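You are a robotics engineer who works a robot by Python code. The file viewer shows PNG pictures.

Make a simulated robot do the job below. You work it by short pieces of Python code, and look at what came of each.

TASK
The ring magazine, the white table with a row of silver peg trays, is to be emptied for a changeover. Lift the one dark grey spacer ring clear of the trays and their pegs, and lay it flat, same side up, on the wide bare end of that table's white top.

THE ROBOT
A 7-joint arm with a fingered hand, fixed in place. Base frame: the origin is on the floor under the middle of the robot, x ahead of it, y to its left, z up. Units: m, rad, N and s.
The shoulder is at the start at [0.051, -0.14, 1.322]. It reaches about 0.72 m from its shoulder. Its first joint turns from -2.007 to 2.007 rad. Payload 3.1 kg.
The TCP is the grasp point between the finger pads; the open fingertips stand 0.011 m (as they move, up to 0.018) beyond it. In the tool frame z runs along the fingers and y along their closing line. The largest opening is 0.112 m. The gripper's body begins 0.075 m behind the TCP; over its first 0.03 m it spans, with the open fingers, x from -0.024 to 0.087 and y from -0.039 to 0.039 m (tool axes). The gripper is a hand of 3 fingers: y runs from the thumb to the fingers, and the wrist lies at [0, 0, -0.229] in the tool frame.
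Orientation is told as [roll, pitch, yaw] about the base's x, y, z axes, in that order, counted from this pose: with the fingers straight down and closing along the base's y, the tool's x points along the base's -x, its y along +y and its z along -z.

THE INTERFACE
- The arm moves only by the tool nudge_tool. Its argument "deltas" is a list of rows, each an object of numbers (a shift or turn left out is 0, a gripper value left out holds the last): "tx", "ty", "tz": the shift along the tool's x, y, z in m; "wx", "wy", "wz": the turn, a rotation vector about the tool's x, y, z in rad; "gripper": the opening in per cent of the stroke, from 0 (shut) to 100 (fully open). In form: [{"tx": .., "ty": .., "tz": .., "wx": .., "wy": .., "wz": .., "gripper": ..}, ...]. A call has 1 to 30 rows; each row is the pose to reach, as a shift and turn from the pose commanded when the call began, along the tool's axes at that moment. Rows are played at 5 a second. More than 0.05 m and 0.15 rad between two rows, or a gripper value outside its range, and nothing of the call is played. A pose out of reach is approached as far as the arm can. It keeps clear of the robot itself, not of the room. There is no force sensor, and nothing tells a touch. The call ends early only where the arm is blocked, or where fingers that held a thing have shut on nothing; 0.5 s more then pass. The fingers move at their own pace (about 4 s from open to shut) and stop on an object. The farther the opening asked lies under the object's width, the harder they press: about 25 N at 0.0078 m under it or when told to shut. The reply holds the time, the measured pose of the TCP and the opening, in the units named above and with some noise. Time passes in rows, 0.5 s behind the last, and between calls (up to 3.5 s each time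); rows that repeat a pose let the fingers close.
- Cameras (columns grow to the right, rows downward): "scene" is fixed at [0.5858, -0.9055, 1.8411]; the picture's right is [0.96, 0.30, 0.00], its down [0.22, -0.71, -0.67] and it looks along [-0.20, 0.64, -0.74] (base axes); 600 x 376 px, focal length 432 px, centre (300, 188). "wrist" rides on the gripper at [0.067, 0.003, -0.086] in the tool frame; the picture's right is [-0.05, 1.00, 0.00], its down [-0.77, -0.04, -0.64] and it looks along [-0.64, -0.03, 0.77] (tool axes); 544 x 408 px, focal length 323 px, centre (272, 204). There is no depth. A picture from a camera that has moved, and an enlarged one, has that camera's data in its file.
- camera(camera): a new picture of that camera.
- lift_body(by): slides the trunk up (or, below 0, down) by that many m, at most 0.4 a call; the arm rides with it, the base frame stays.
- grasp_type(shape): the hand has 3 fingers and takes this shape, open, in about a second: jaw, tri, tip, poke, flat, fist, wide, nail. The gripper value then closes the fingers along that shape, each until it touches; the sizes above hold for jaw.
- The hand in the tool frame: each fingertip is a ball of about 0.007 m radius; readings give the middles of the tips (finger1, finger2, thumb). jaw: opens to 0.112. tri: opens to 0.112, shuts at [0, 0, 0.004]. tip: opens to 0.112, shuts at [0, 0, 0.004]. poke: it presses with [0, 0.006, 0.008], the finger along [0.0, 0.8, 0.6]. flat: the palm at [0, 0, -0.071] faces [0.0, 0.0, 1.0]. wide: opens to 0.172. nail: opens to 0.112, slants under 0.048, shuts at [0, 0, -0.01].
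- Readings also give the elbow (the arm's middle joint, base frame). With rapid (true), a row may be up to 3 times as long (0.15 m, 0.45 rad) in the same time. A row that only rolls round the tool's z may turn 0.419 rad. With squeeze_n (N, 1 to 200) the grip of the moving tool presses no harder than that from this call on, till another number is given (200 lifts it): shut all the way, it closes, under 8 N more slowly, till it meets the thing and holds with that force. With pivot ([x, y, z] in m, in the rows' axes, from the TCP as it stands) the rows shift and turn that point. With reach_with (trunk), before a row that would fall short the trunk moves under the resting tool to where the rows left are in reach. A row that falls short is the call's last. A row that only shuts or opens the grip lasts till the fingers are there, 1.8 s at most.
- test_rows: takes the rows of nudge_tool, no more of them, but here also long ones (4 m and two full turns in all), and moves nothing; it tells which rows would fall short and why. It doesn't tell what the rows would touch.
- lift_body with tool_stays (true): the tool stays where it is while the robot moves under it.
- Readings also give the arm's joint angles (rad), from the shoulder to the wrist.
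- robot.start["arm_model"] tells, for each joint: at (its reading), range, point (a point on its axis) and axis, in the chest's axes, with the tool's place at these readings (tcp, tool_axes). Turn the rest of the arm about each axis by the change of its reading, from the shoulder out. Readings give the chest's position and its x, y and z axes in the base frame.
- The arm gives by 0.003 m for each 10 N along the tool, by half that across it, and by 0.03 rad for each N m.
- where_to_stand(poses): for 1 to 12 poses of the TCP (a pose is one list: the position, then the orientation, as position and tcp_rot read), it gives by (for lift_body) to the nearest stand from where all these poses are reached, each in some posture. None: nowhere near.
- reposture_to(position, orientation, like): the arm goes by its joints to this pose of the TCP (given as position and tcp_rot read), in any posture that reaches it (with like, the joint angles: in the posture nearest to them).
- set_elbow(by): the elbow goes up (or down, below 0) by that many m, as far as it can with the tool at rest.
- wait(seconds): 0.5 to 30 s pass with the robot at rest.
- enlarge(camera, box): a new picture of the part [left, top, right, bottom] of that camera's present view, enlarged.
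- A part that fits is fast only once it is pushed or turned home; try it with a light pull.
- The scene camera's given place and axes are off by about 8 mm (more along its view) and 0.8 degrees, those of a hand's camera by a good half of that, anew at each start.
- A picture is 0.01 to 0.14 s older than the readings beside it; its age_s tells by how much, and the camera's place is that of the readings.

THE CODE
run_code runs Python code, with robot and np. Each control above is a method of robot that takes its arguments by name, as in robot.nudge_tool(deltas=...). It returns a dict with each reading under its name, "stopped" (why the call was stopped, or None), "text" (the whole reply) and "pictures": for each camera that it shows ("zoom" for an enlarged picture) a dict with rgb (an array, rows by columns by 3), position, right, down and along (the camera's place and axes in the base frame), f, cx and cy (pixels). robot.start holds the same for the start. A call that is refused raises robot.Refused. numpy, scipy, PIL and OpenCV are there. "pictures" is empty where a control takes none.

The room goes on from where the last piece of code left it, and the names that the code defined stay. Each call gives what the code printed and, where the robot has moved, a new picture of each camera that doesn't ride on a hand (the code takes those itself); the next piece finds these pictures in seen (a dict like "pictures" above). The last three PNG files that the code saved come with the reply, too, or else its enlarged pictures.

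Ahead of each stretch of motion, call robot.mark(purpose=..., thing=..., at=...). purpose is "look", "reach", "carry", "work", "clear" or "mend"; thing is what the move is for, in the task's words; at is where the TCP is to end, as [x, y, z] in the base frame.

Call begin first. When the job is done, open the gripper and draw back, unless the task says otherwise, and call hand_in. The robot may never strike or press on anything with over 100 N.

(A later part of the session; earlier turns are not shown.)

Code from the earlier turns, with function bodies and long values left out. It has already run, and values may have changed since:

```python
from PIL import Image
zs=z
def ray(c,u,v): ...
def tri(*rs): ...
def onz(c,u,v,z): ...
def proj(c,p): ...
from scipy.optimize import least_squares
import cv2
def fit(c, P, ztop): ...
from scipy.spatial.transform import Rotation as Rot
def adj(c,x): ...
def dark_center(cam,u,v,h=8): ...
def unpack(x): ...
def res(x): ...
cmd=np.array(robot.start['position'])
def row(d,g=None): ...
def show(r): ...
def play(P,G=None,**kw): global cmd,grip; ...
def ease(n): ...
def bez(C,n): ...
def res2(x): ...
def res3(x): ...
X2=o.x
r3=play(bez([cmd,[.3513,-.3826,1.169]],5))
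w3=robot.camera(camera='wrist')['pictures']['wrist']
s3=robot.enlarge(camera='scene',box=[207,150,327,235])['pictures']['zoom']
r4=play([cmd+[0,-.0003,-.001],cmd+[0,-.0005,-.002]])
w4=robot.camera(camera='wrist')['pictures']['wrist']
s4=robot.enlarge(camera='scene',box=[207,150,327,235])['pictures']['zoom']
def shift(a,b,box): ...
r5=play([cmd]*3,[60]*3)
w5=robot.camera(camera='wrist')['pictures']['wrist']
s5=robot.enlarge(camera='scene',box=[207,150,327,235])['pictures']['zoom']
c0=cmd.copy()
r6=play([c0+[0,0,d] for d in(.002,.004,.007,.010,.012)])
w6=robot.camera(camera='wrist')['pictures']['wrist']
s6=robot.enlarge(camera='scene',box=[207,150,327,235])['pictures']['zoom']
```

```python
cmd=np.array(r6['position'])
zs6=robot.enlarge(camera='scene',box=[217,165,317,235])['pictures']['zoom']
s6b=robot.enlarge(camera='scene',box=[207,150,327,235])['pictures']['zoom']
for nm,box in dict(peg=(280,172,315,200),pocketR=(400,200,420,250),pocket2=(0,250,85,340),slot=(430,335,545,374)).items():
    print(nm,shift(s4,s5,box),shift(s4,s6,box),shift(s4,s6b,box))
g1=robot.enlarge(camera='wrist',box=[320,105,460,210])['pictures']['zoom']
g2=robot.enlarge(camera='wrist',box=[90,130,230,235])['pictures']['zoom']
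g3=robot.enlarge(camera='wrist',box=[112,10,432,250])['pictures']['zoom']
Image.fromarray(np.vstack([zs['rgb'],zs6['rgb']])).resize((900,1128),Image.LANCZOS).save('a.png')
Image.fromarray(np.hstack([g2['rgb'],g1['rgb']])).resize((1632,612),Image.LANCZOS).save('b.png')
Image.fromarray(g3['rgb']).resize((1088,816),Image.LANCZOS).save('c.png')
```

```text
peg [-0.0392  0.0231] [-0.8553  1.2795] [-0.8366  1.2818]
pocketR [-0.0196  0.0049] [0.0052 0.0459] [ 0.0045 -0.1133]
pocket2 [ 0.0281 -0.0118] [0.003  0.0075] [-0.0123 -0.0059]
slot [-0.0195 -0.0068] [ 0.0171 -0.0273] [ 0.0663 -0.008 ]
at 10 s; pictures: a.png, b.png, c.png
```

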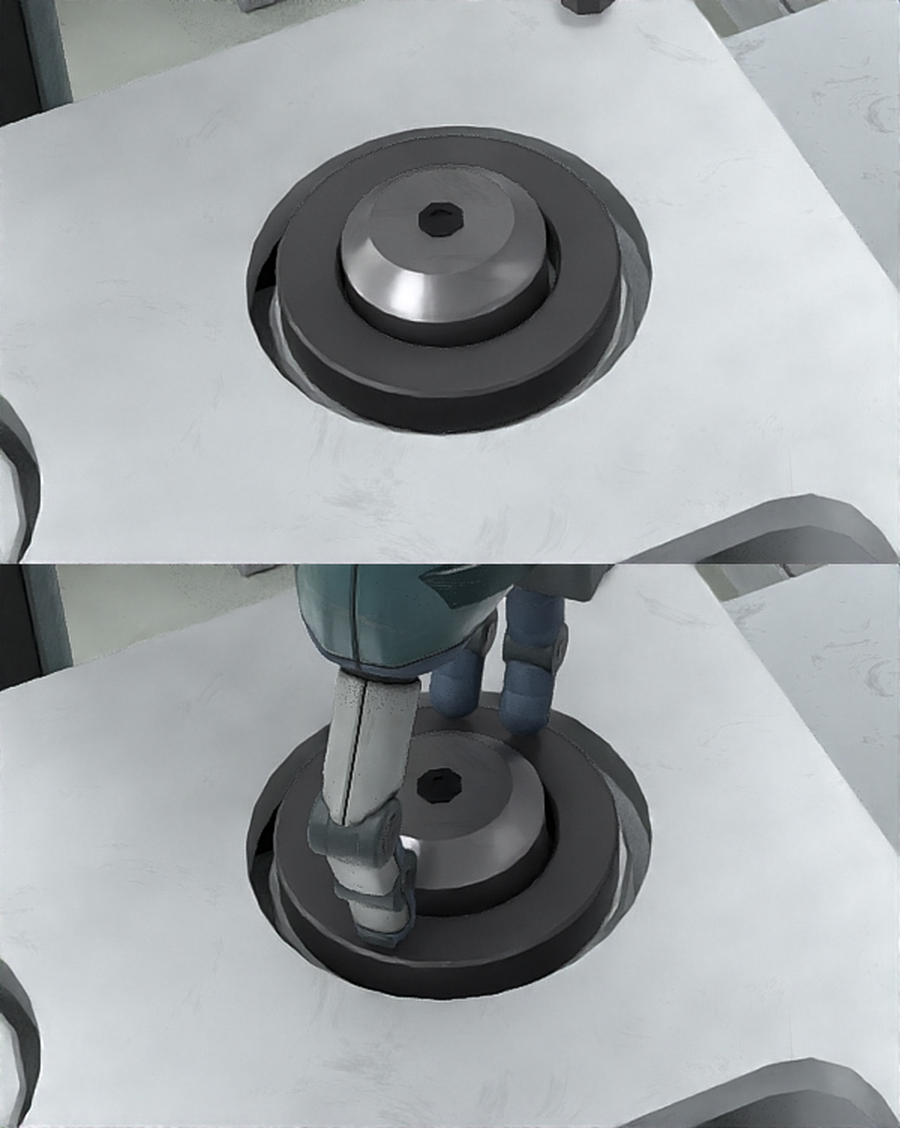

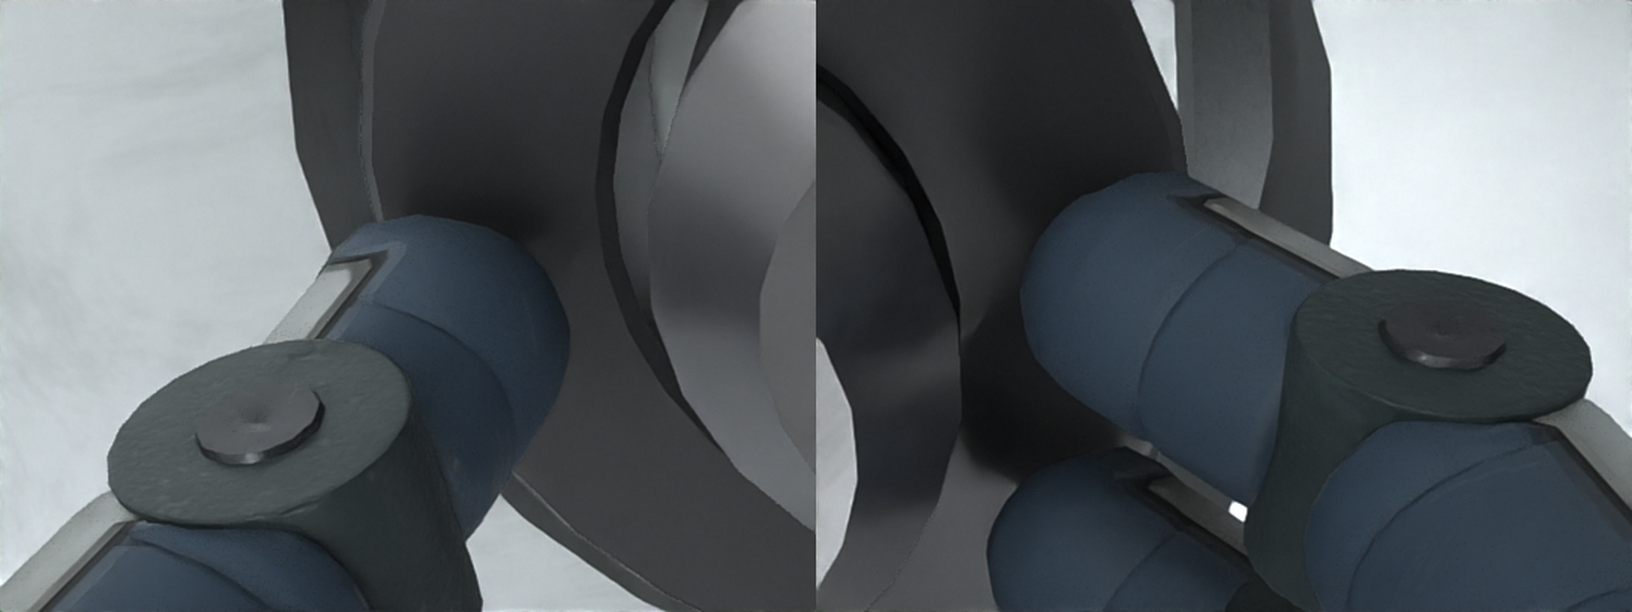

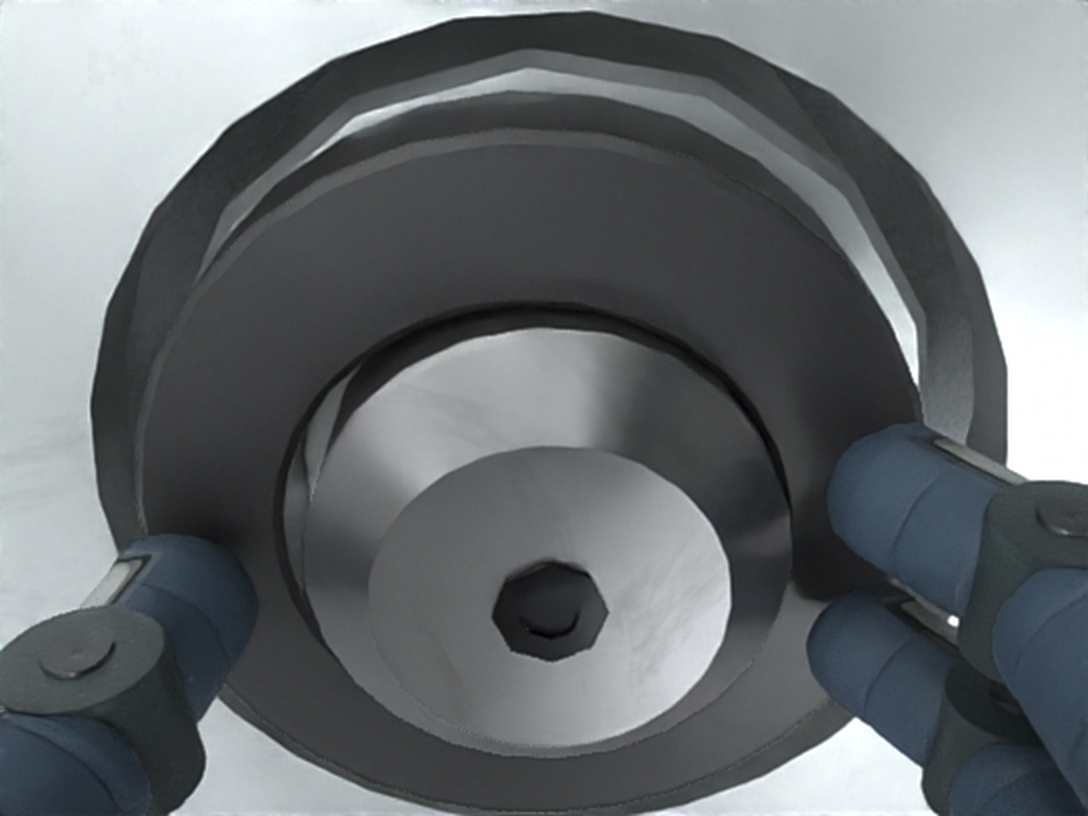

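```python
robot.mark(purpose='mend',thing='dark grey spacer ring',at=[.353,-.3825,1.168])
c0=cmd.copy()
def look(tag=''):
    w_=robot.camera(camera='wrist')['pictures']['wrist']
    s_=robot.enlarge(camera='scene',box=[207,150,327,235])['pictures']['zoom']
    Image.fromarray(w_['rgb']).resize((1088,816),Image.LANCZOS).save('a.png')
    Image.fromarray(s_['rgb']).resize((1200,752),Image.LANCZOS).save('b.png')
    return w_,s_
g=np.array([.3528,-.3828,1.1685])
P=[c0]+bez([c0,g],4)+[g]*2
r7=play(P,[84]*5+[62]*2,squeeze_n=5)
w7,s7=look()
```

```text
time: 13.2
position: [0.3519, -0.3841, 1.1698]
tcp_rot: [0.001, 0.0, 0.0]
grip_width: 0.0815
shape: jaw
fingertips: [[0.0096, 0.0473, 0.0043], [-0.0095, 0.0466, 0.0051], [0.0001, -0.0476, 0.0036]]
joint angles: [1.496, -0.787, 0.651, 1.56, -0.002, 0.929, -2.279]
elbow: [0.1982, -0.25, 1.5118]
joints allow a turn about the tool's z of: [5.585, -0.698]
trunk travel left (down, up): [-0.919, 0.071]
chest position: [0.0008, -0.0013, 1.3414]
chest axes: [[1.0, 0.0, -0.0003], [0.0, 1.0, 0.0012], [0.0003, -0.0012, 1.0]] 
stopped None
at 13 s; pictures: scene, a.png, b.png
```

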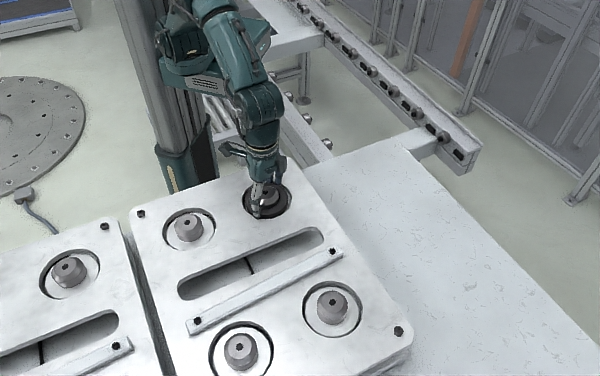

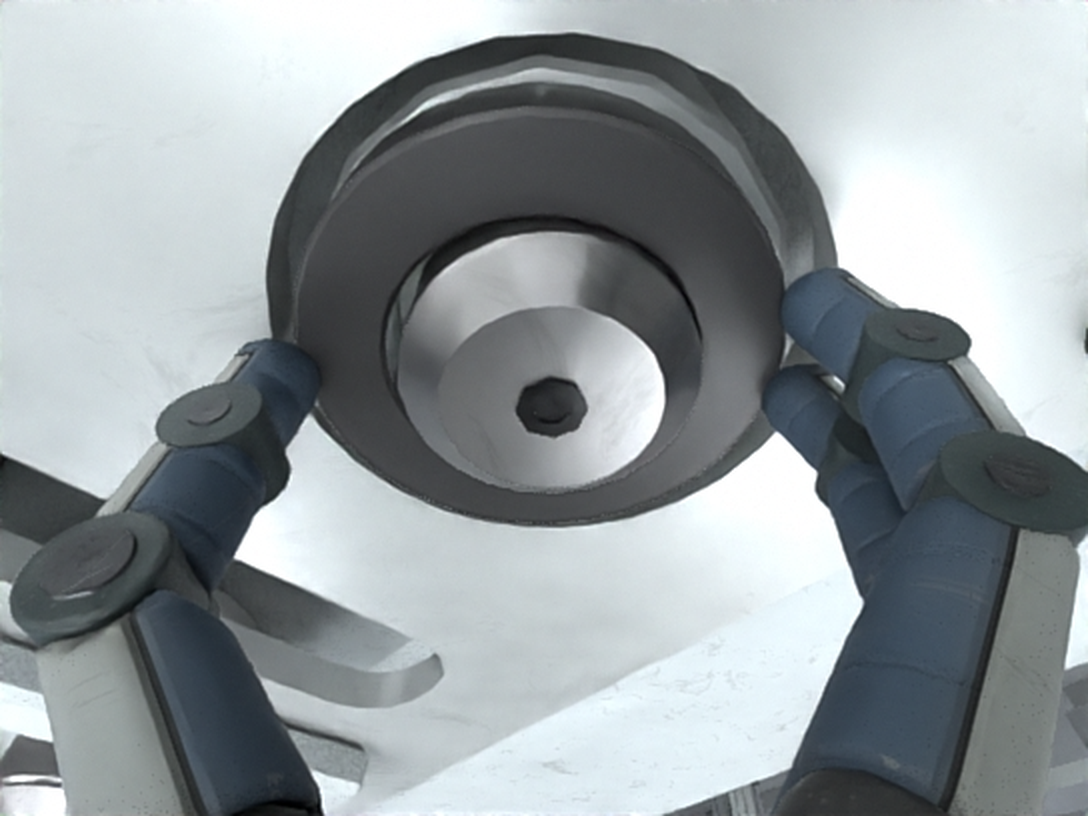

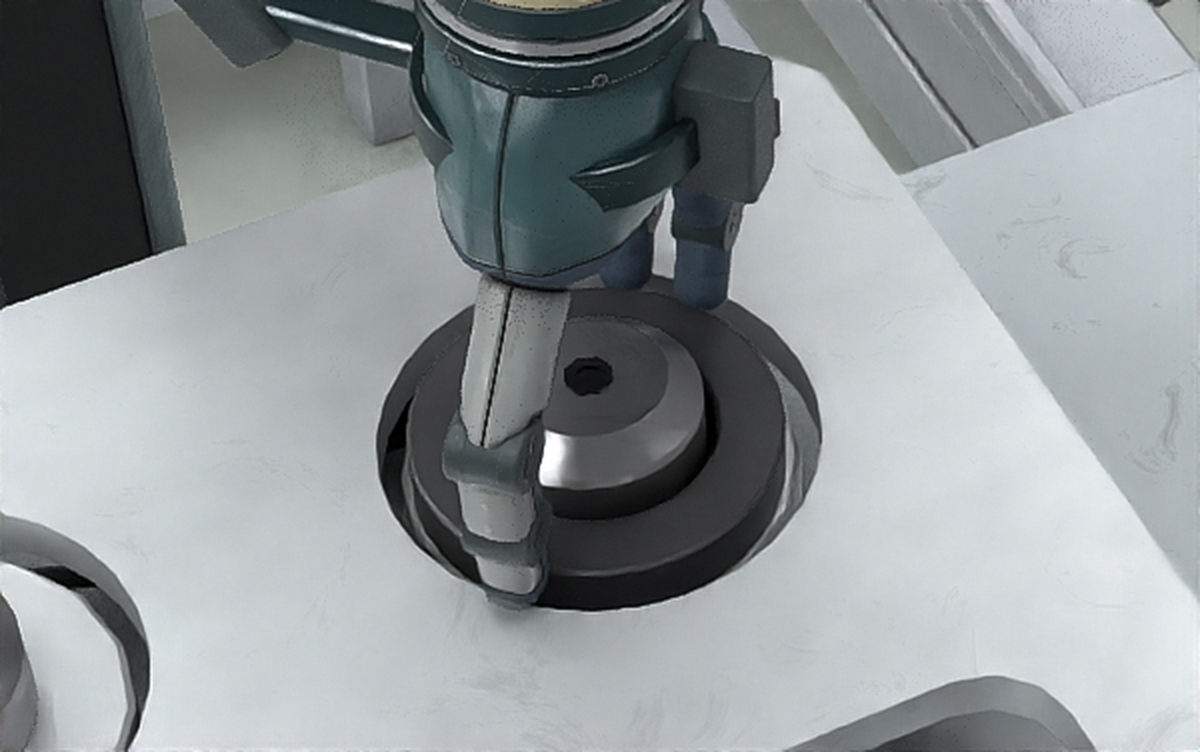

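```python
c0=cmd.copy()
r8=play(bez([c0,c0+[0,.001,-.006]],4))
w8,s8=look()
```

```text
time: 14.0
position: [0.3532, -0.3827, 1.1683]
tcp_rot: [0.004, -0.003, 0.0]
grip_width: 0.0793
shape: jaw
fingertips: [[0.0095, 0.0475, 0.0037], [-0.0095, 0.0467, 0.0035], [0.0001, -0.0476, 0.0036]]
joint angles: [1.496, -0.785, 0.658, 1.557, 0.005, 0.925, -2.286]
elbow: [0.202, -0.2506, 1.5103]
joints allow a turn about the tool's z of: [5.585, -0.698]
trunk travel left (down, up): [-0.919, 0.071]
chest position: [-0.0007, -0.0013, 1.3424]
chest axes: [[1.0, 0.0, 0.0003], [0.0, 1.0, 0.0009], [-0.0003, -0.0009, 1.0]] 
stopped None
at 14 s; pictures: scene, a.png, b.png
```

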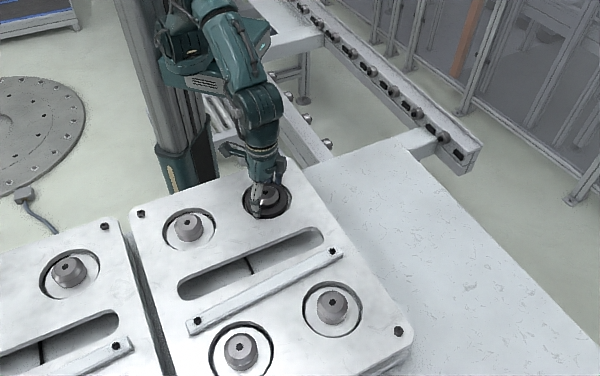

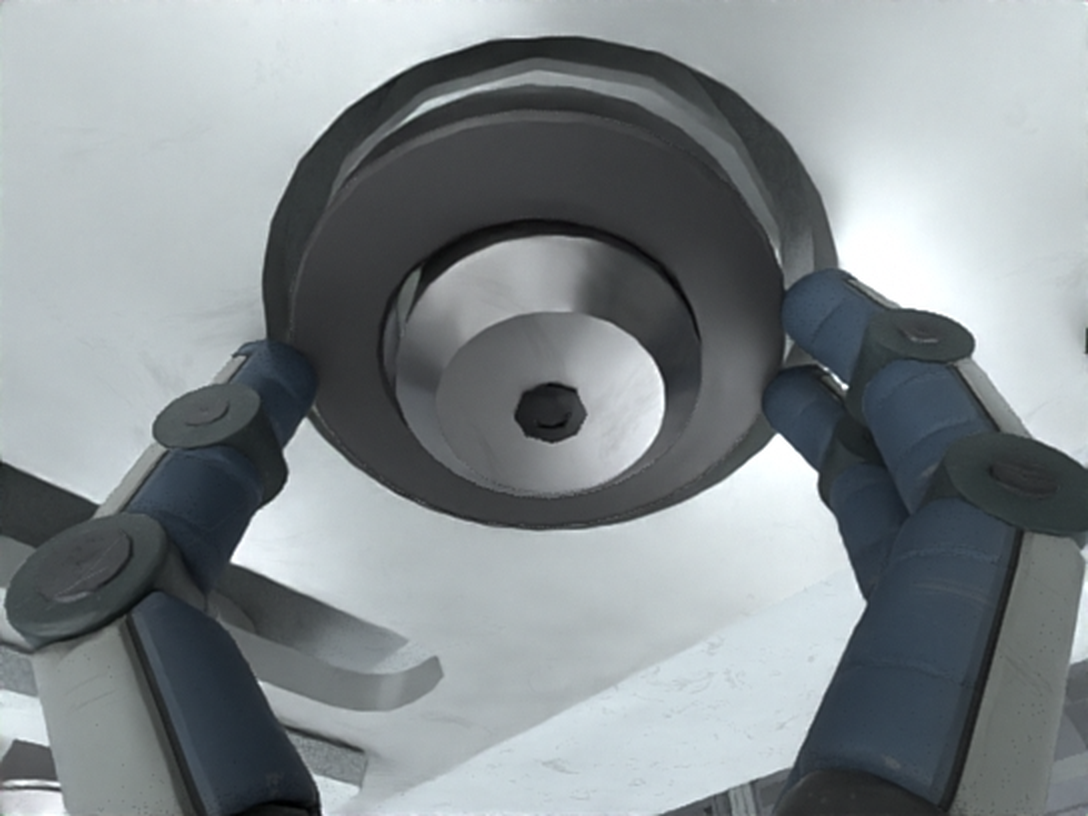

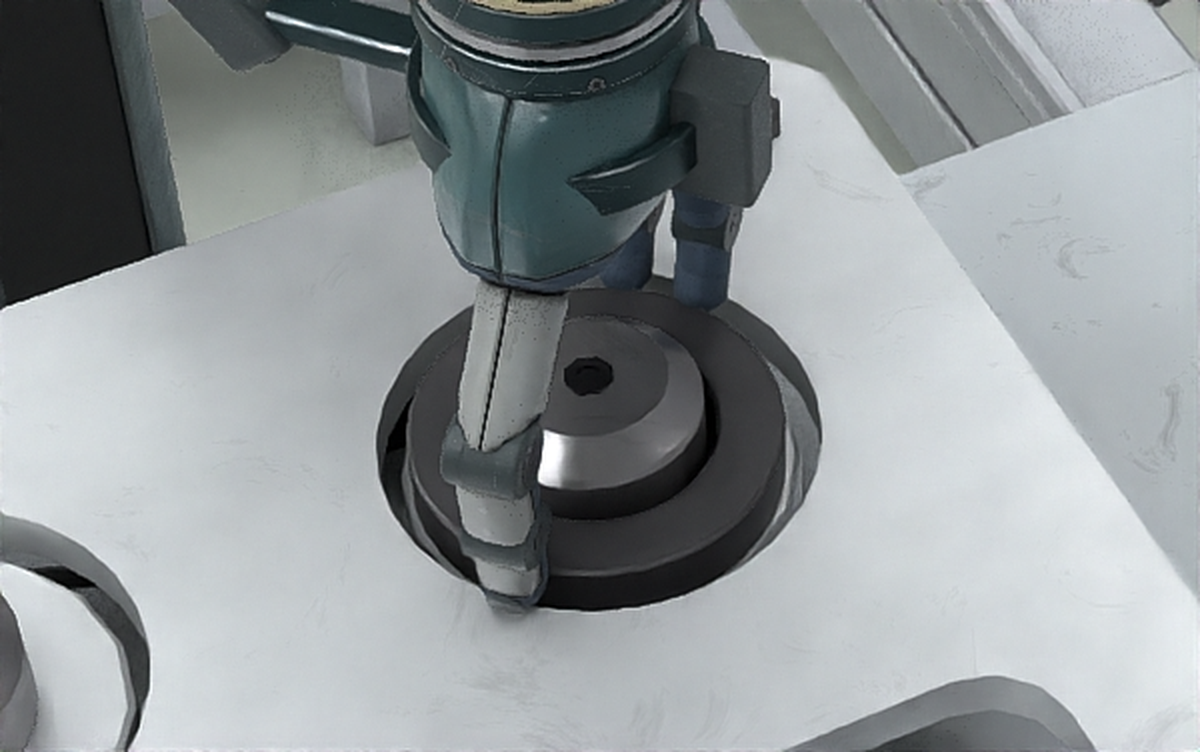

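```python
k1=robot.enlarge(camera='scene',box=[260,168,300,193])['pictures']['zoom']
k2=robot.enlarge(camera='scene',box=[236,200,276,225])['pictures']['zoom']
k3=robot.enlarge(camera='wrist',box=[345,120,485,225])['pictures']['zoom']
k4=robot.enlarge(camera='wrist',box=[70,130,210,235])['pictures']['zoom']
Image.fromarray(np.vstack([k1['rgb'],k2['rgb']])).resize((1200,1504),Image.LANCZOS).save('a.png')
def gam(a):return (255*(a/255.)**.6).astype(np.uint8)
Image.fromarray(gam(k3['rgb'])).resize((1088,816),Image.LANCZOS).save('b.png')
Image.fromarray(gam(k4['rgb'])).resize((1088,816),Image.LANCZOS).save('c.png')
```

```text
at 14 s; pictures: a.png, b.png, c.png
```

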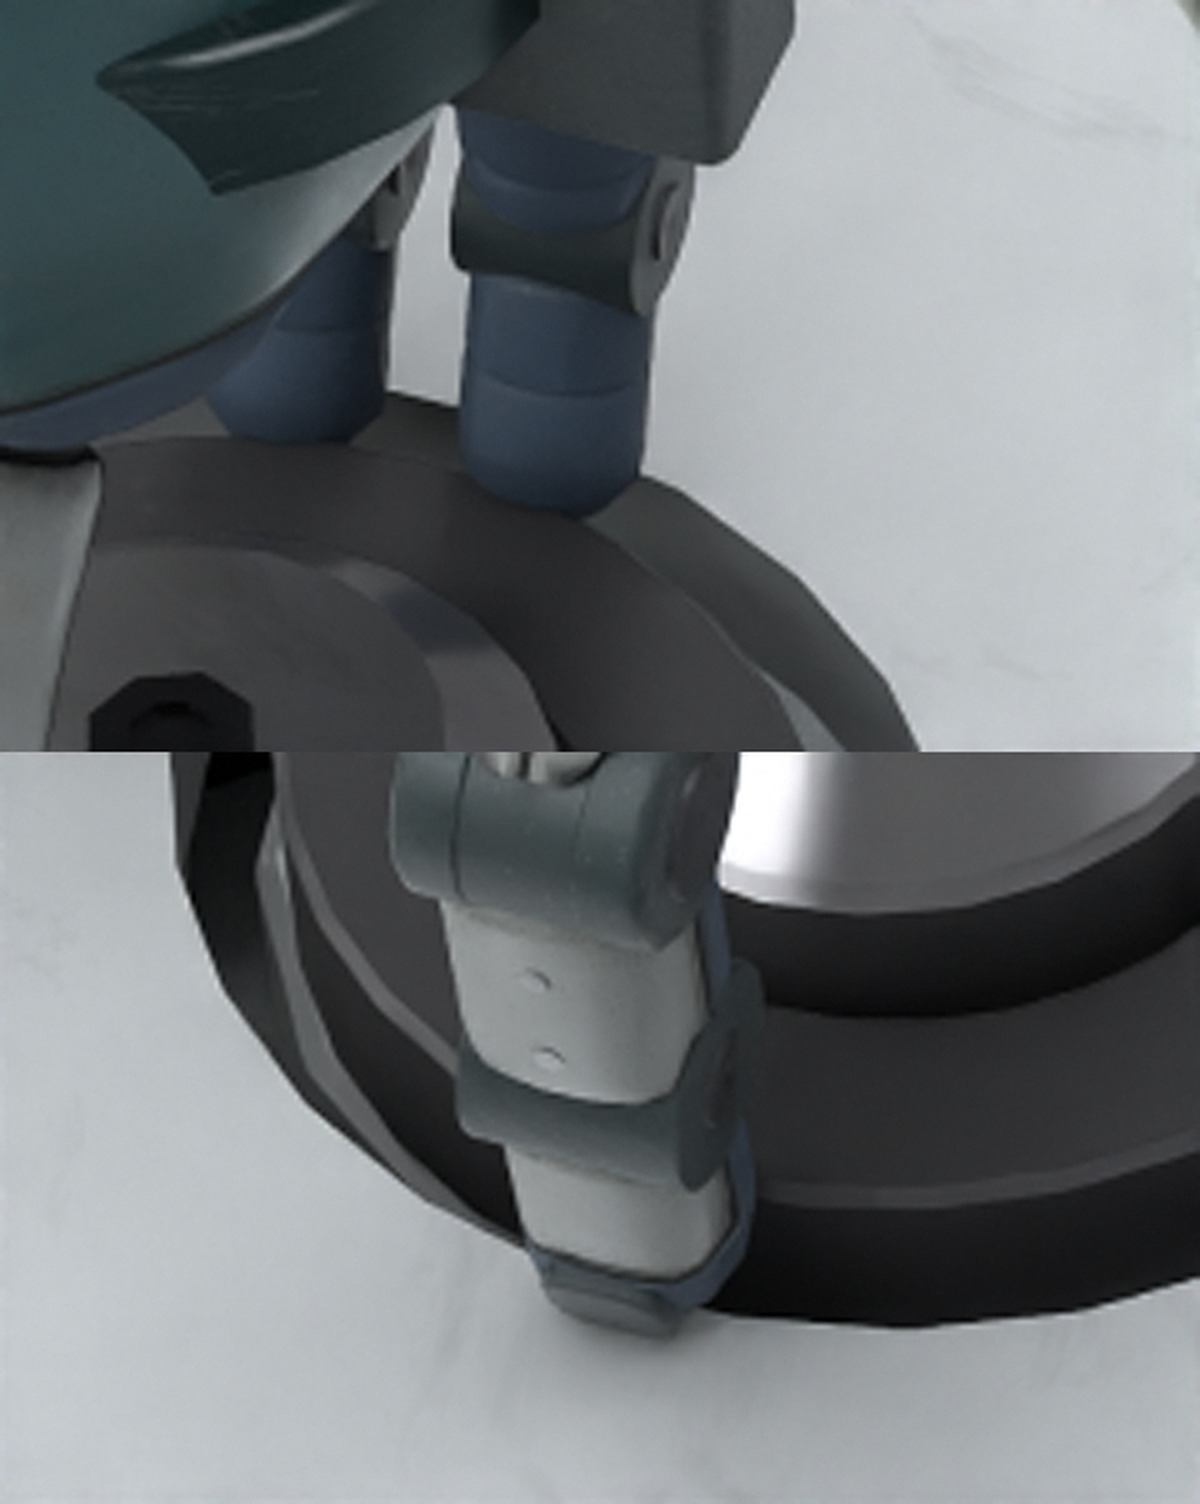

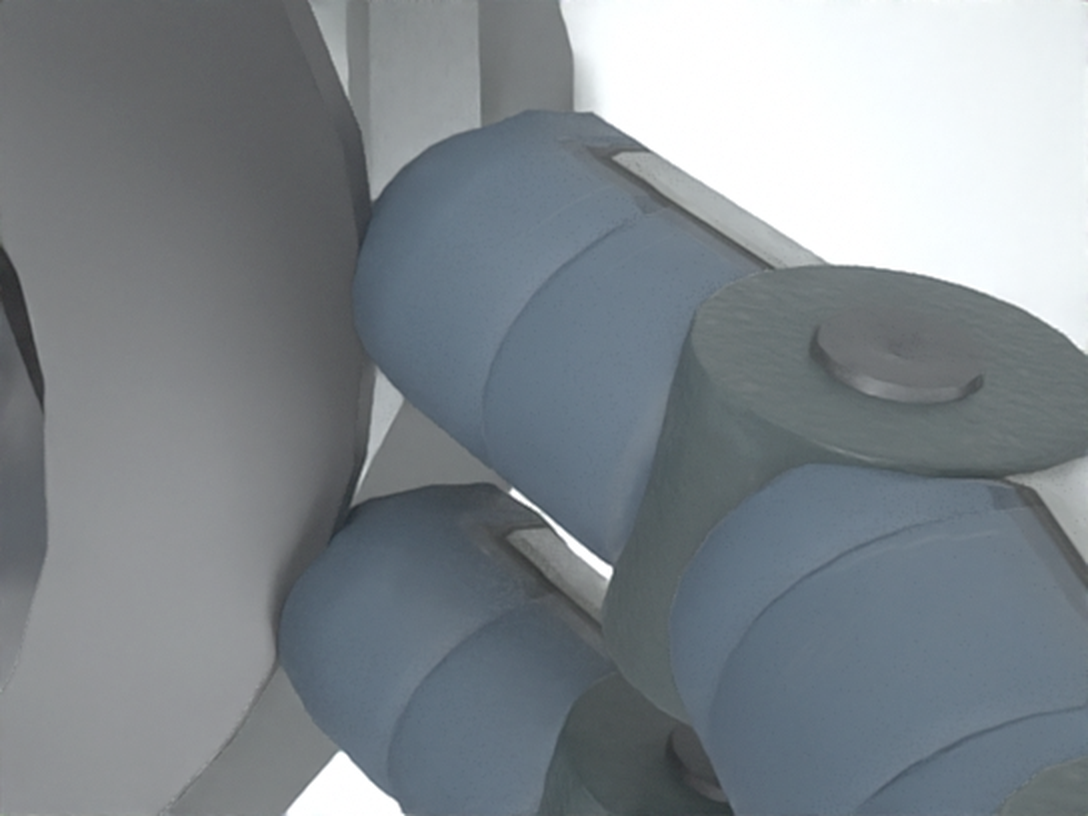

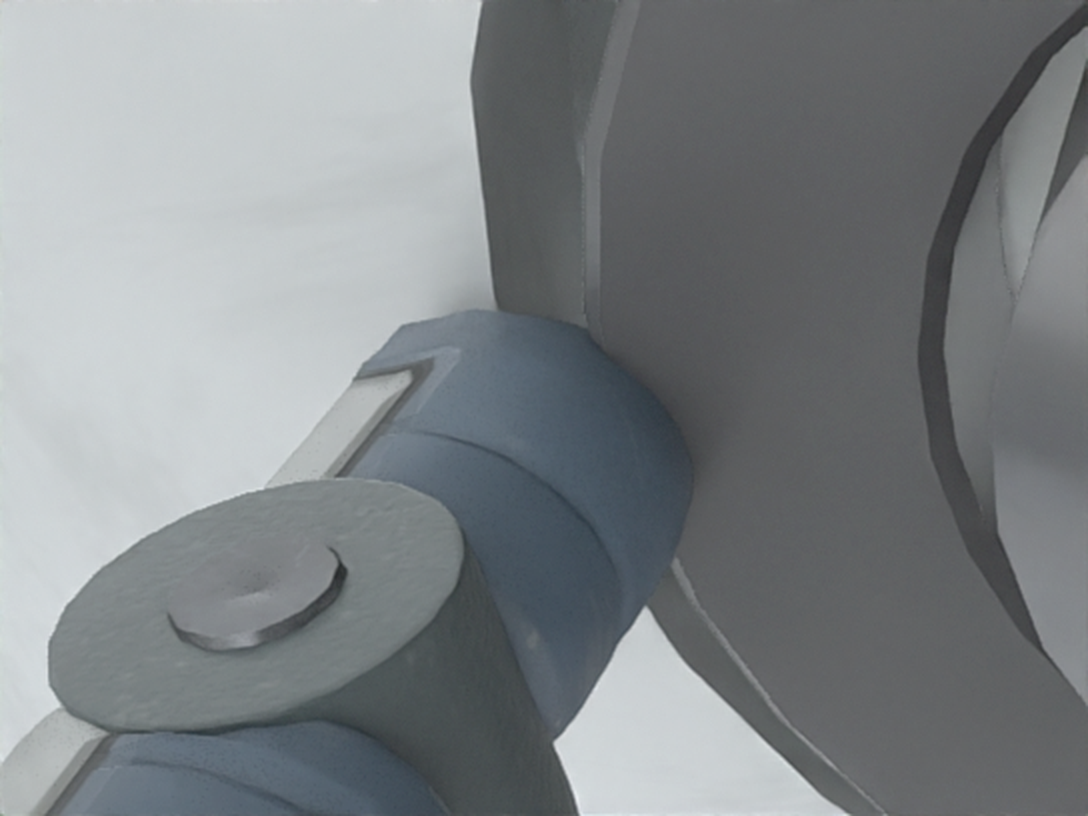

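```python
m1=robot.enlarge(camera='wrist',box=[92,6,452,276])['pictures']['zoom']
m2=robot.enlarge(camera='scene',box=[217,165,317,235])['pictures']['zoom']
Image.fromarray(gam(m1['rgb'])).resize((1632,1224),Image.LANCZOS).save('a.png')
Image.fromarray(gam(m2['rgb'])).resize((1200,752),Image.LANCZOS).save('b.png')
# finger joints in the tool frame, from the wrist pictures
ct=dict(position=np.array([.067,.002,-.0865]),right=np.array([-.047,.999,0]),down=np.array([-.7715,-.0365,-.6354]),along=np.array([-.6347,-.029,.7722]),f=323.4,cx=272,cy=204)
def onx(u,v,x):
    o_,d=ray(ct,u/2,v/2);return (o_+d*(x-o_[0])/d[0])[1:]
for nm,pts_ in dict(open=[(152,410),(140,538),(964,330),(1002,468)],w4=[(172,409),(95,563),(957,331),(1031,479)],w5=[(214,410),(90,562),(906,326),(1015,476)],w6=[(268,403),(123,543),(853,324),(980,461)],w7=[(209,410),(88,563),(915,327),(1017,476)],w8=[(207,411),(85,563),(918,328),(1022,477)]).items():
    print(nm,'thumb DIP',onx(*pts_[0],.0085),'PIP',onx(*pts_[1],.0105),'finger DIP',onx(*pts_[2],.0175),'PIP',onx(*pts_[3],.019))
```

```text
open thumb DIP [-0.059  -0.0125] PIP [-0.0471 -0.0386] finger DIP [ 0.056  -0.0131] PIP [ 0.0458 -0.0402]
w4 thumb DIP [-0.056  -0.0124] PIP [-0.0505 -0.042 ] finger DIP [ 0.055  -0.0132] PIP [ 0.0477 -0.0418]
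w5 thumb DIP [-0.0494 -0.013 ] PIP [-0.0512 -0.0418] finger DIP [ 0.049  -0.0116] PIP [ 0.0465 -0.0414]
w6 thumb DIP [-0.0417 -0.0118] PIP [-0.0487 -0.0393] finger DIP [ 0.0423 -0.0105] PIP [ 0.0442 -0.0391]
w7 thumb DIP [-0.0502 -0.013 ] PIP [-0.0513 -0.042 ] finger DIP [ 0.0501 -0.0119] PIP [ 0.0466 -0.0414]
w8 thumb DIP [-0.0504 -0.0132] PIP [-0.0517 -0.042 ] finger DIP [ 0.0503 -0.0122] PIP [ 0.047  -0.0415]
at 14 s; pictures: a.png, b.png
```

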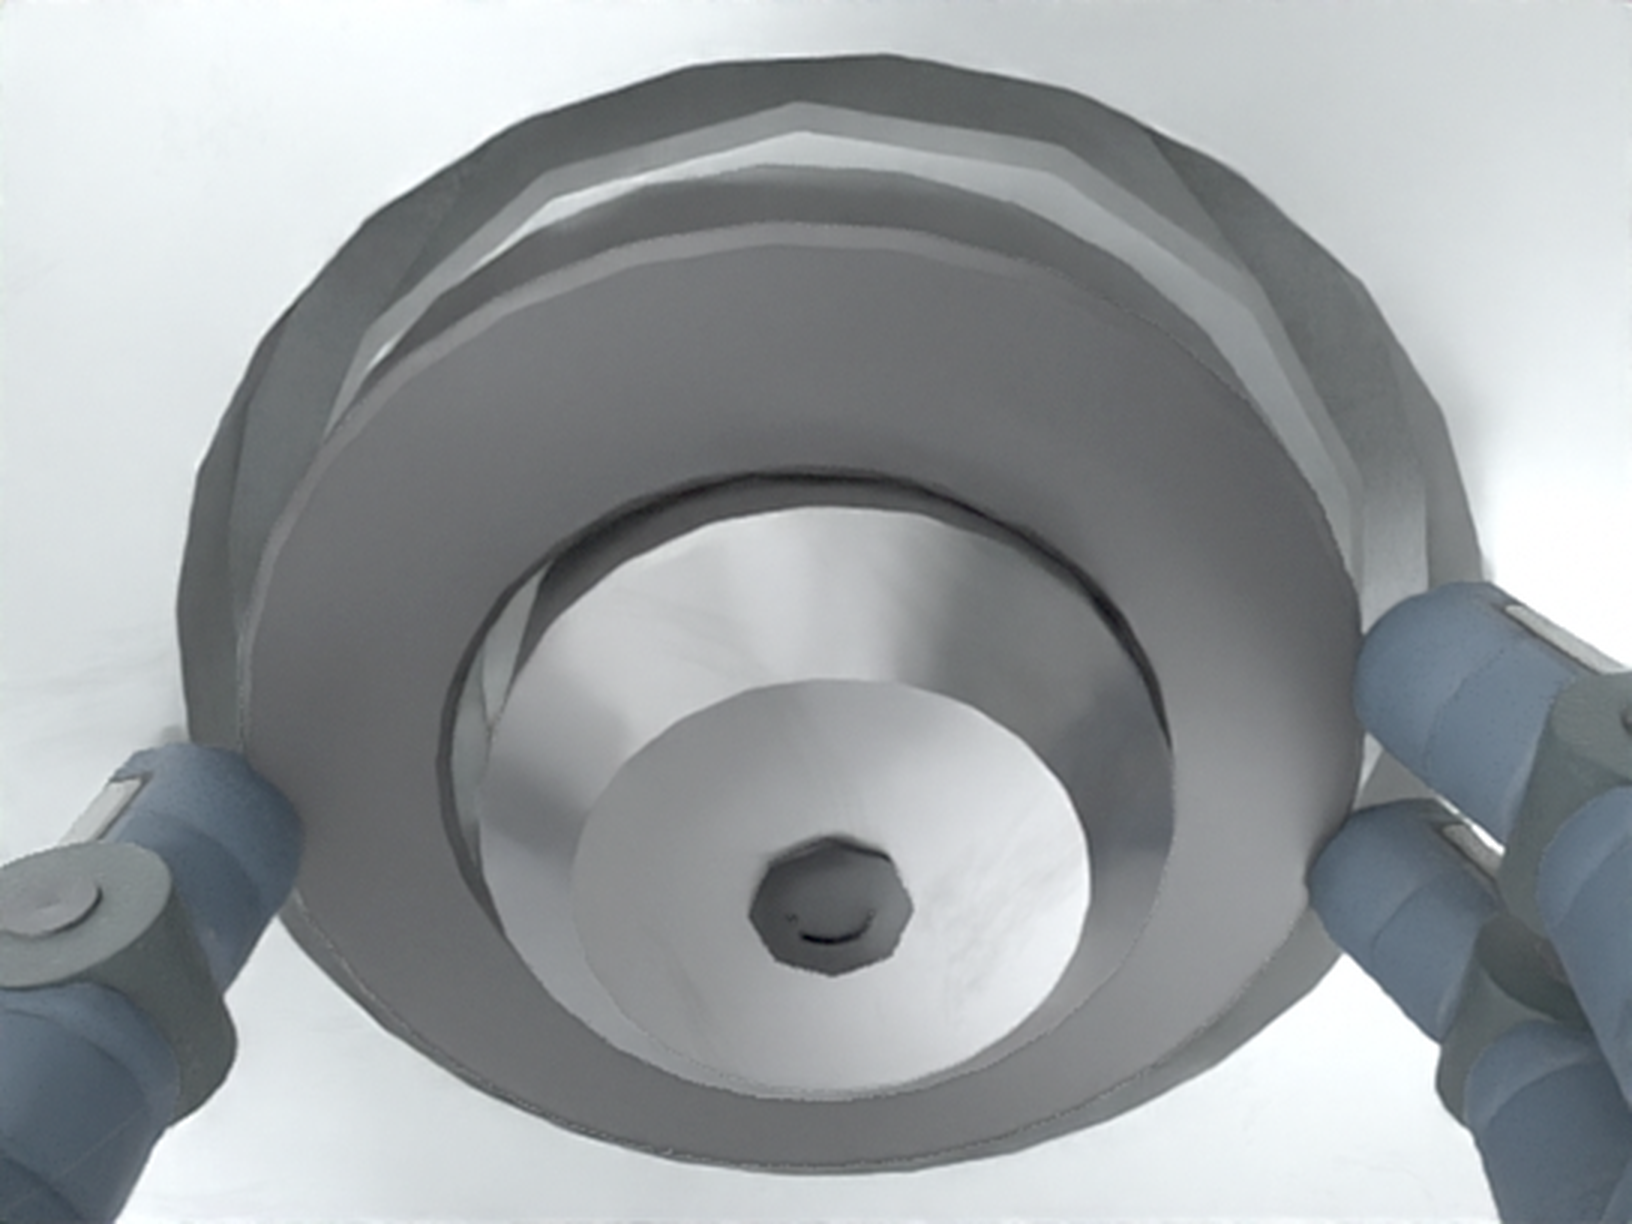

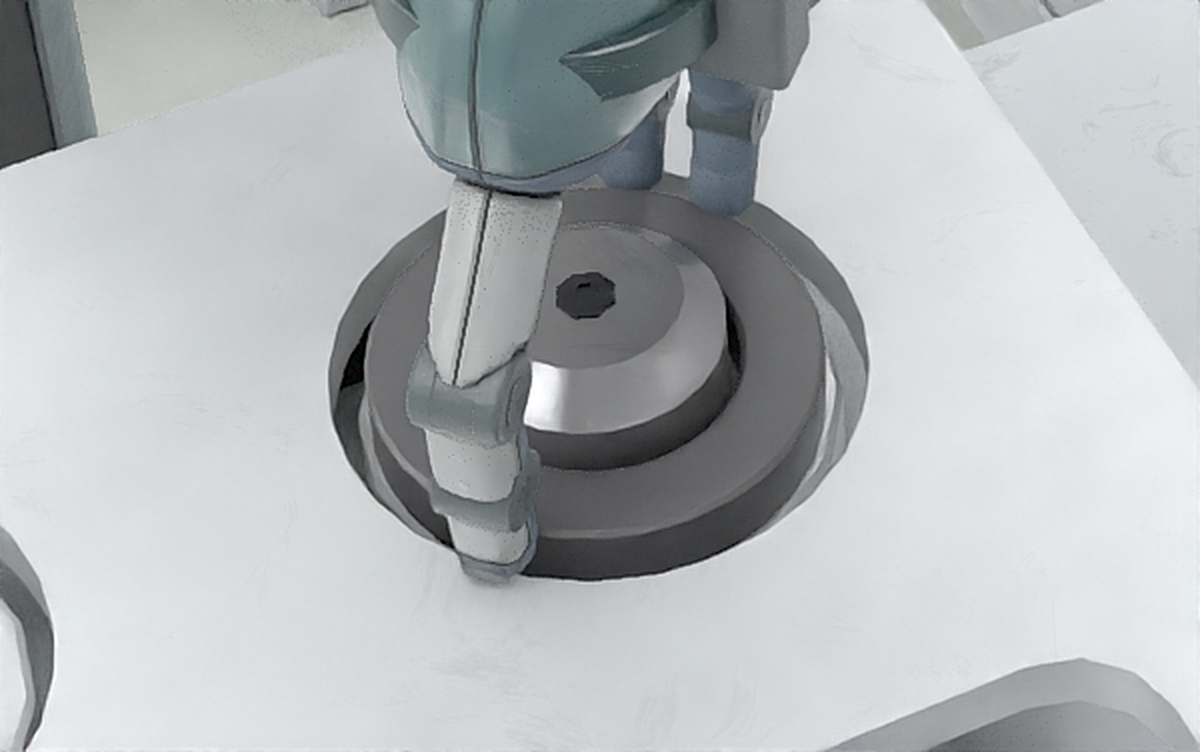

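```python
M1=dict(pocket=[(188,735),(176,610),(197,470),(265,338),(368,217),(520,122),(690,66),(885,54),(1080,95),(1245,177),(1362,277),(1440,405),(1480,560),(1312,990),(1178,1085),(1090,1125),(910,1168),(810,1174),(385,1035)],
 ring=[(240,690),(255,570),(320,440),(420,335),(560,262),(700,228),(820,221),(960,235),(1090,283),(1210,365),(1300,470),(1355,590),(1360,760),(1290,915),(1200,1020),(1080,1105),(950,1150),(810,1166),(670,1153),(520,1105),(400,1025),(310,920)],
 inner=[(436,770),(455,665),(520,575),(620,505),(730,470),(830,463),(950,485),(1060,548),(1135,630),(1168,720),(460,865)],
 cham=[(480,810),(505,700),(580,595),(690,528),(780,507),(880,509),(990,545),(1090,615),(1155,710),(1175,800),(1150,910),(1070,1015),(950,1082),(830,1100),(700,1083),(580,1020),(500,920)],
 top=[(572,880),(600,790),(680,716),(790,680),(900,684),(1010,735),(1075,815),(1090,890),(1060,975),(980,1050),(880,1088),(760,1084),(660,1040),(590,960)])
M2=dict(ring=[(365,365),(380,303),(425,245),(590,187),(670,194),(760,237),(808,290),(824,355),(808,425),(755,487),(680,524),(590,537),(410,465),(375,412)],
top=[(684,290),(665,247),(600,224),(640,354),(575,368)],cham=[(726,320),(700,262),(590,433),(660,414),(712,365)])
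Ts=dict(th=(k4,[(480,310),(585,329),(660,400),(693,470),(682,540)]),f1=(k3,[(530,110),(450,137),(390,180),(354,280),(375,365)]),f2=(k3,[(440,485),(360,503),(295,585),(279,640),(310,720)]))
a,b,C,G,H=unpack(X2)
tipsT=np.array([[0,-.0476,.0034],[.01,.0471,.004],[-.01,.0471,.004]])
R8=Rot.from_euler('xyz',[.004,-.003,0]).as_matrix()@np.diag([-1,1,-1])
def res4(x,verbose=False):
    bb=x[:6];cr=x[6:8];cp=x[8:10];tcp=x[10:13];rt,rf=x[13:15];r=[]
    for c,P,k in((adj(m1,bb),M1,3),(adj(m2,a),M2,2)):
        for n in P:
            cc=cr if n in('ring','inner') else C[0] if n=='pocket' else cp
            e=[(np.hypot(*(onz(c,u/k,v/k,G[n][0])[:2]-cc))-G[n][1])/.0003 for u,v in P[n]];r+=e
            if verbose:print(n,np.mean(e),np.std(e))
    T=tcp+tipsT@R8.T
    for t,(c,ss),rr_ in zip(T,Ts.values(),(rt,rf,rf)):
        for u,v in ss:
            o_,d=ray(adj(c,bb),u/2,v/2);r.append((np.linalg.norm(np.cross(t-o_,d))-rr_)/.0005)
    for t,c,ss,rr_ in((T[2],k1,[(460,430),(490,492),(560,517),(615,497),(643,440)],rf),(T[1],k1,[(225,425),(300,446),(355,440),(386,385)],rf),(T[0],k2,[(757,1200-752),(738,1275-752),(690,1312-752),(530,1250-752)],rt)):
        for u,v in ss:
            o_,d=ray(adj(c,a),u/2,v/2);r.append((np.linalg.norm(np.cross(t-o_,d))-rr_)/.0005)
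    r+=list((bb[:3]-b[:3])/.003)+list((bb[3:]-[.003,.014,-.002])/.005)+[(rt-.0076)/.0002,(rf-.0066)/.0002]
    return r
o=least_squares(res4,np.r_[b,.353,-.385,.3525,-.3834,.353,-.383,1.168,.0075,.0065]);res4(o.x,True)
print(o.x,np.round(o.fun[-36:],1));print(np.sqrt(np.diag(np.linalg.inv(o.jac.T@o.jac))))
T=o.x[10:13]+tipsT@R8.T
for t in T:print('d from wall',np.hypot(*(t[:2]-o.x[6:8]))-G['ring'][1],'dz edge',t[2]-G['ring'][0],'over tray',t[2]-G['pocket'][0],'r pocket',np.hypot(*(t[:2]-C[0])))
```

```text
pocket -0.762711185550355 0.9802301398776876
ring -0.005193829700779584 0.8854330625829604
inner -0.29637802176851324 0.5493012698904713
cham 1.1752359957869434 2.2068063471288033
top 0.2160856829848872 0.8578266483540764
ring 0.17018407500310703 1.9373882439648982
top -1.0777687287498265 1.688285556471516
cham -0.7438479485574676 1.6529005409679083
[ 0.0007 -0.0003  0.003   0.0093  0.014  -0.0019  0.3532 -0.3846  0.3519
 -0.3829  0.3524 -0.3843  1.1695  0.0077  0.0065] [ 0.5 -0.3 -1.1 -0.4 -0.4  0.1 -1.  -0.9 -0.8  0.2  1.2  0.4 -1.3 -0.7
 -0.4  0.5  0.2 -0.1  0.1 -0.6 -0.3 -0.9  1.6  1.1 -0.8  0.8  1.2  1.4
 -0.3 -0.4 -0.4  1.3 -0.   0.   0.4 -0.6]
[0.0002 0.0004 0.0002 0.0024 0.0023 0.0037 0.0001 0.0001 0.0001 0.0001
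 0.0002 0.0002 0.0003 0.0002 0.0001]
d from wall 0.0037017201105807584 dz edge 0.0025275227152221635 over tray 0.0070304131989311625 r pocket 0.049438203618530706
d from wall 0.004899384467204983 dz edge 0.002276327545465362 over tray 0.006779218029174361 r pocket 0.046383919623539244
d from wall 0.004583320927278055 dz edge 0.0023363274554653035 over tray 0.006839217939174302 r pocket 0.04632662163836743
at 14 s; pictures: none, as the robot has not moved
```

```python
def crop(c,box,k=5):
    l,t,r_,b_=box;return np.array(Image.fromarray(gam(c['rgb'][t:b_,l:r_])).resize(((r_-l)*k,(b_-t)*k),Image.LANCZOS))
top=np.hstack([crop(c,(295,105,375,170)) for c in(s4,s5,s7,s8)])
bot=np.hstack([crop(c,(215,260,295,325)) for c in(s4,s5,s7,s8)])
Image.fromarray(np.vstack([top,bot])).save('a.png')
top=np.hstack([crop(c,(365,120,445,220)) for c in(w4,w5,w7,w8)])
bot=np.hstack([crop(c,(95,150,175,225)) for c in(w4,w5,w7,w8)])
Image.fromarray(np.vstack([top,bot])).save('b.png')
for r_ in(r3,r4,r5,r6,r7,r8):print(r_['chest axes'][2],r_['position'],r_['tcp_rot'])
```

```text
[0.0004, -0.0014, 1.0] [0.3528, -0.3811, 1.1689] [-0.001, 0.0, 0.002]
[0.0002, -0.0011, 1.0] [0.3527, -0.3814, 1.1684] [-0.001, 0.0, 0.002]
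[-0.0002, -0.0001, 1.0] [0.3514, -0.3803, 1.1691] [-0.003, 0.0, 0.003]
[0.0003, -0.0013, 1.0] [0.3525, -0.3821, 1.1778] [0.001, 0.0, 0.0]
[0.0003, -0.0012, 1.0] [0.3519, -0.3841, 1.1698] [0.001, 0.0, 0.0]
[-0.0003, -0.0009, 1.0] [0.3532, -0.3827, 1.1683] [0.004, -0.003, 0.0]
at 14 s; pictures: a.png, b.png
```

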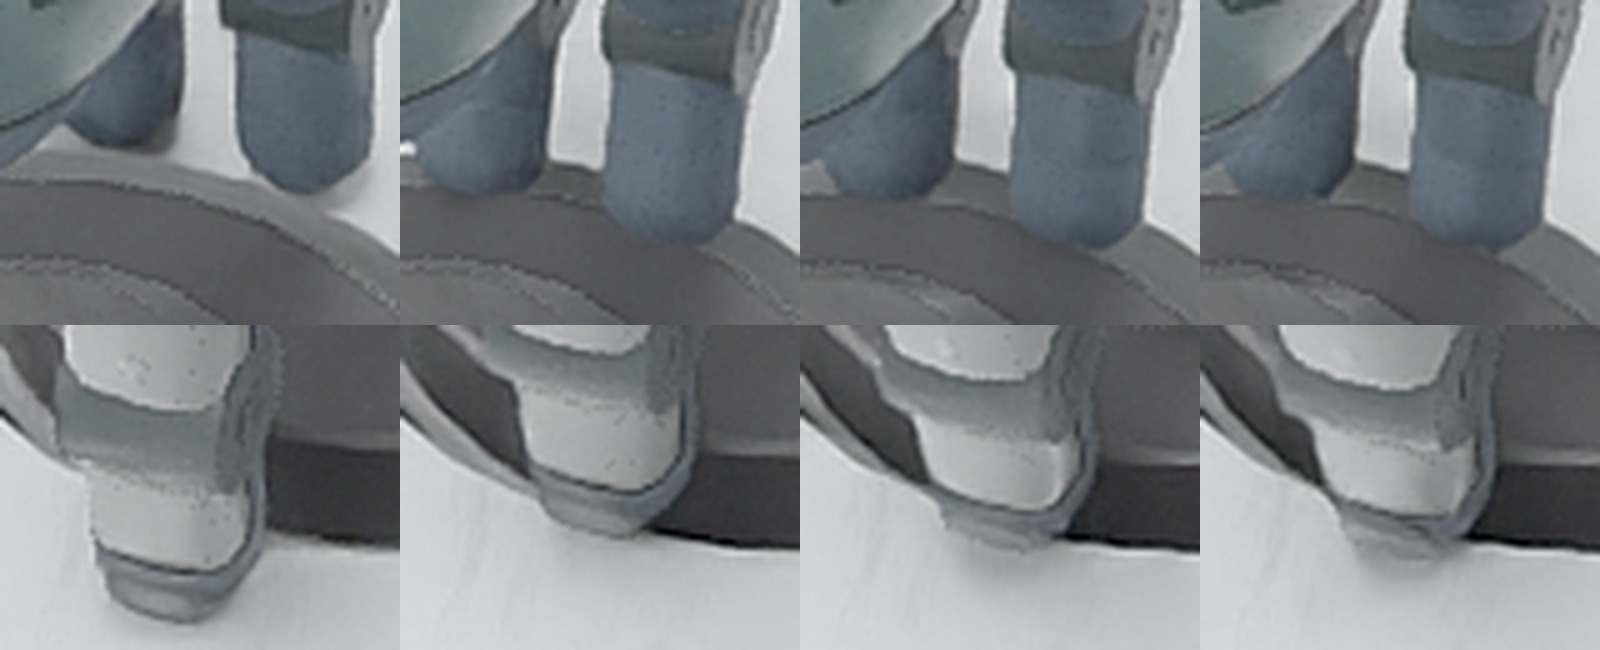

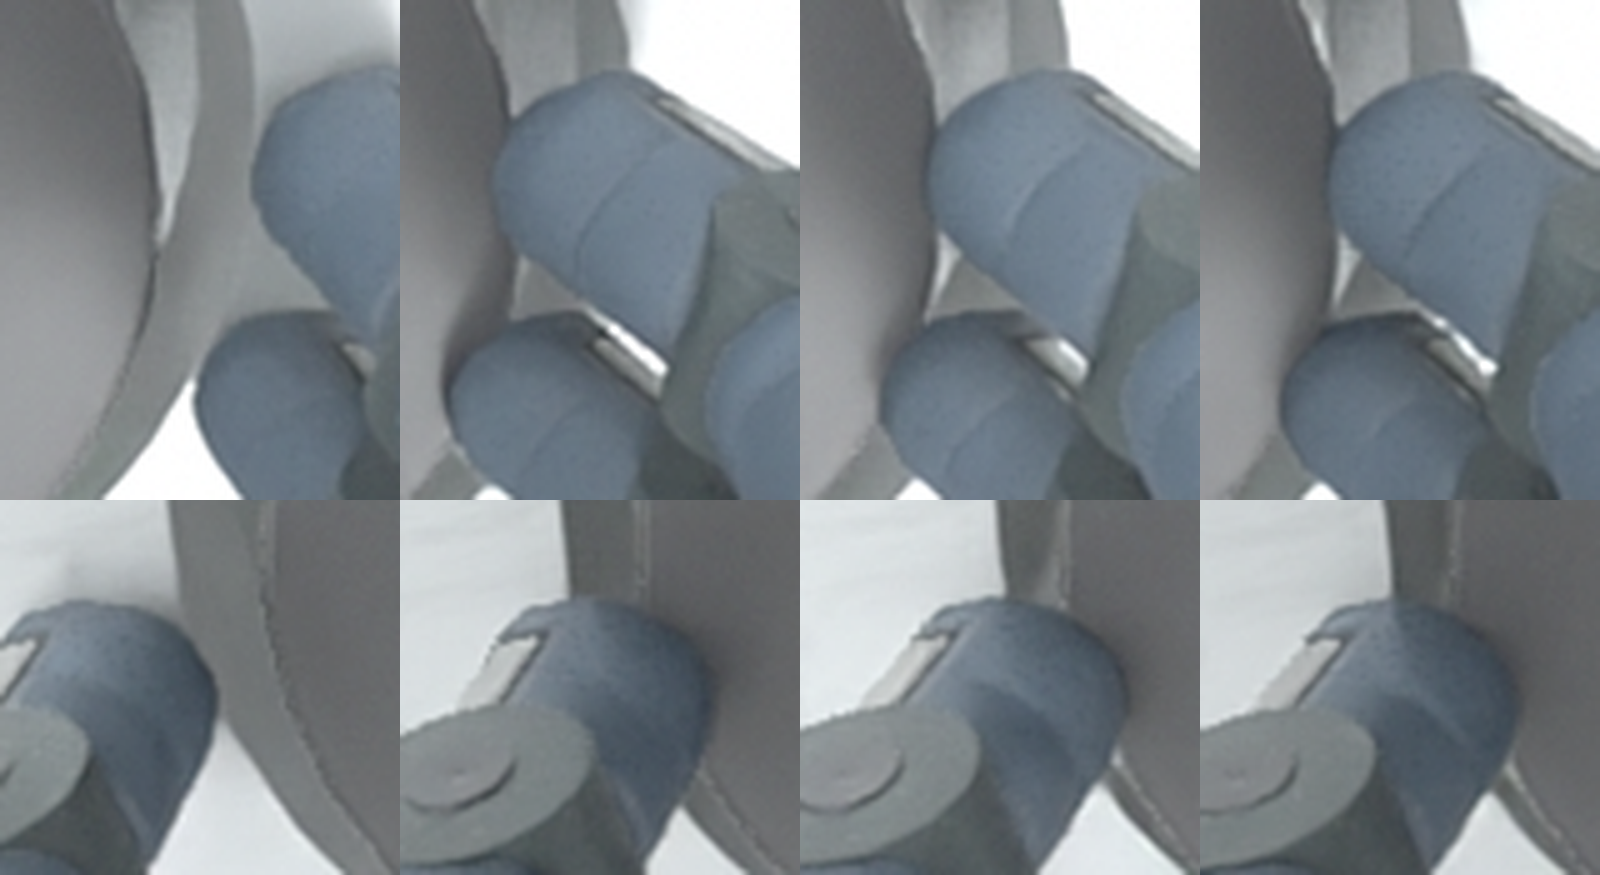

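```python
robot.mark(purpose='carry',thing='dark grey spacer ring',at=[.545,-.215,1.078])
c0=cmd.copy()
r9=play([c0+[0,y,d] for y,d in((0,0),(0,.001),(.0003,.003),(.0006,.005),(.0009,.007),(.001,.009),(.001,.011),(.001,.012))],squeeze_n=10)
w9,s9=look()
```

```text
time: 16.1
position: [0.3526, -0.3809, 1.1752]
tcp_rot: [0.003, 0.002, 0.003]
grip_width: 0.0669
shape: jaw
fingertips: [[0.0095, 0.0398, 0.0053], [-0.0095, 0.0396, 0.0053], [-0.0003, -0.0402, 0.0036]]
joint angles: [1.492, -0.785, 0.635, 1.562, 0.002, 0.944, -2.281]
elbow: [0.1974, -0.2498, 1.5123]
joints allow a turn about the tool's z of: [5.585, -0.698]
trunk travel left (down, up): [-0.919, 0.071]
chest position: [-0.0002, -0.0026, 1.3419]
chest axes: [[1.0, 0.0, -0.0004], [0.0, 1.0, 0.0016], [0.0004, -0.0016, 1.0]] 
stopped None
at 16 s; pictures: scene, a.png, b.png
```

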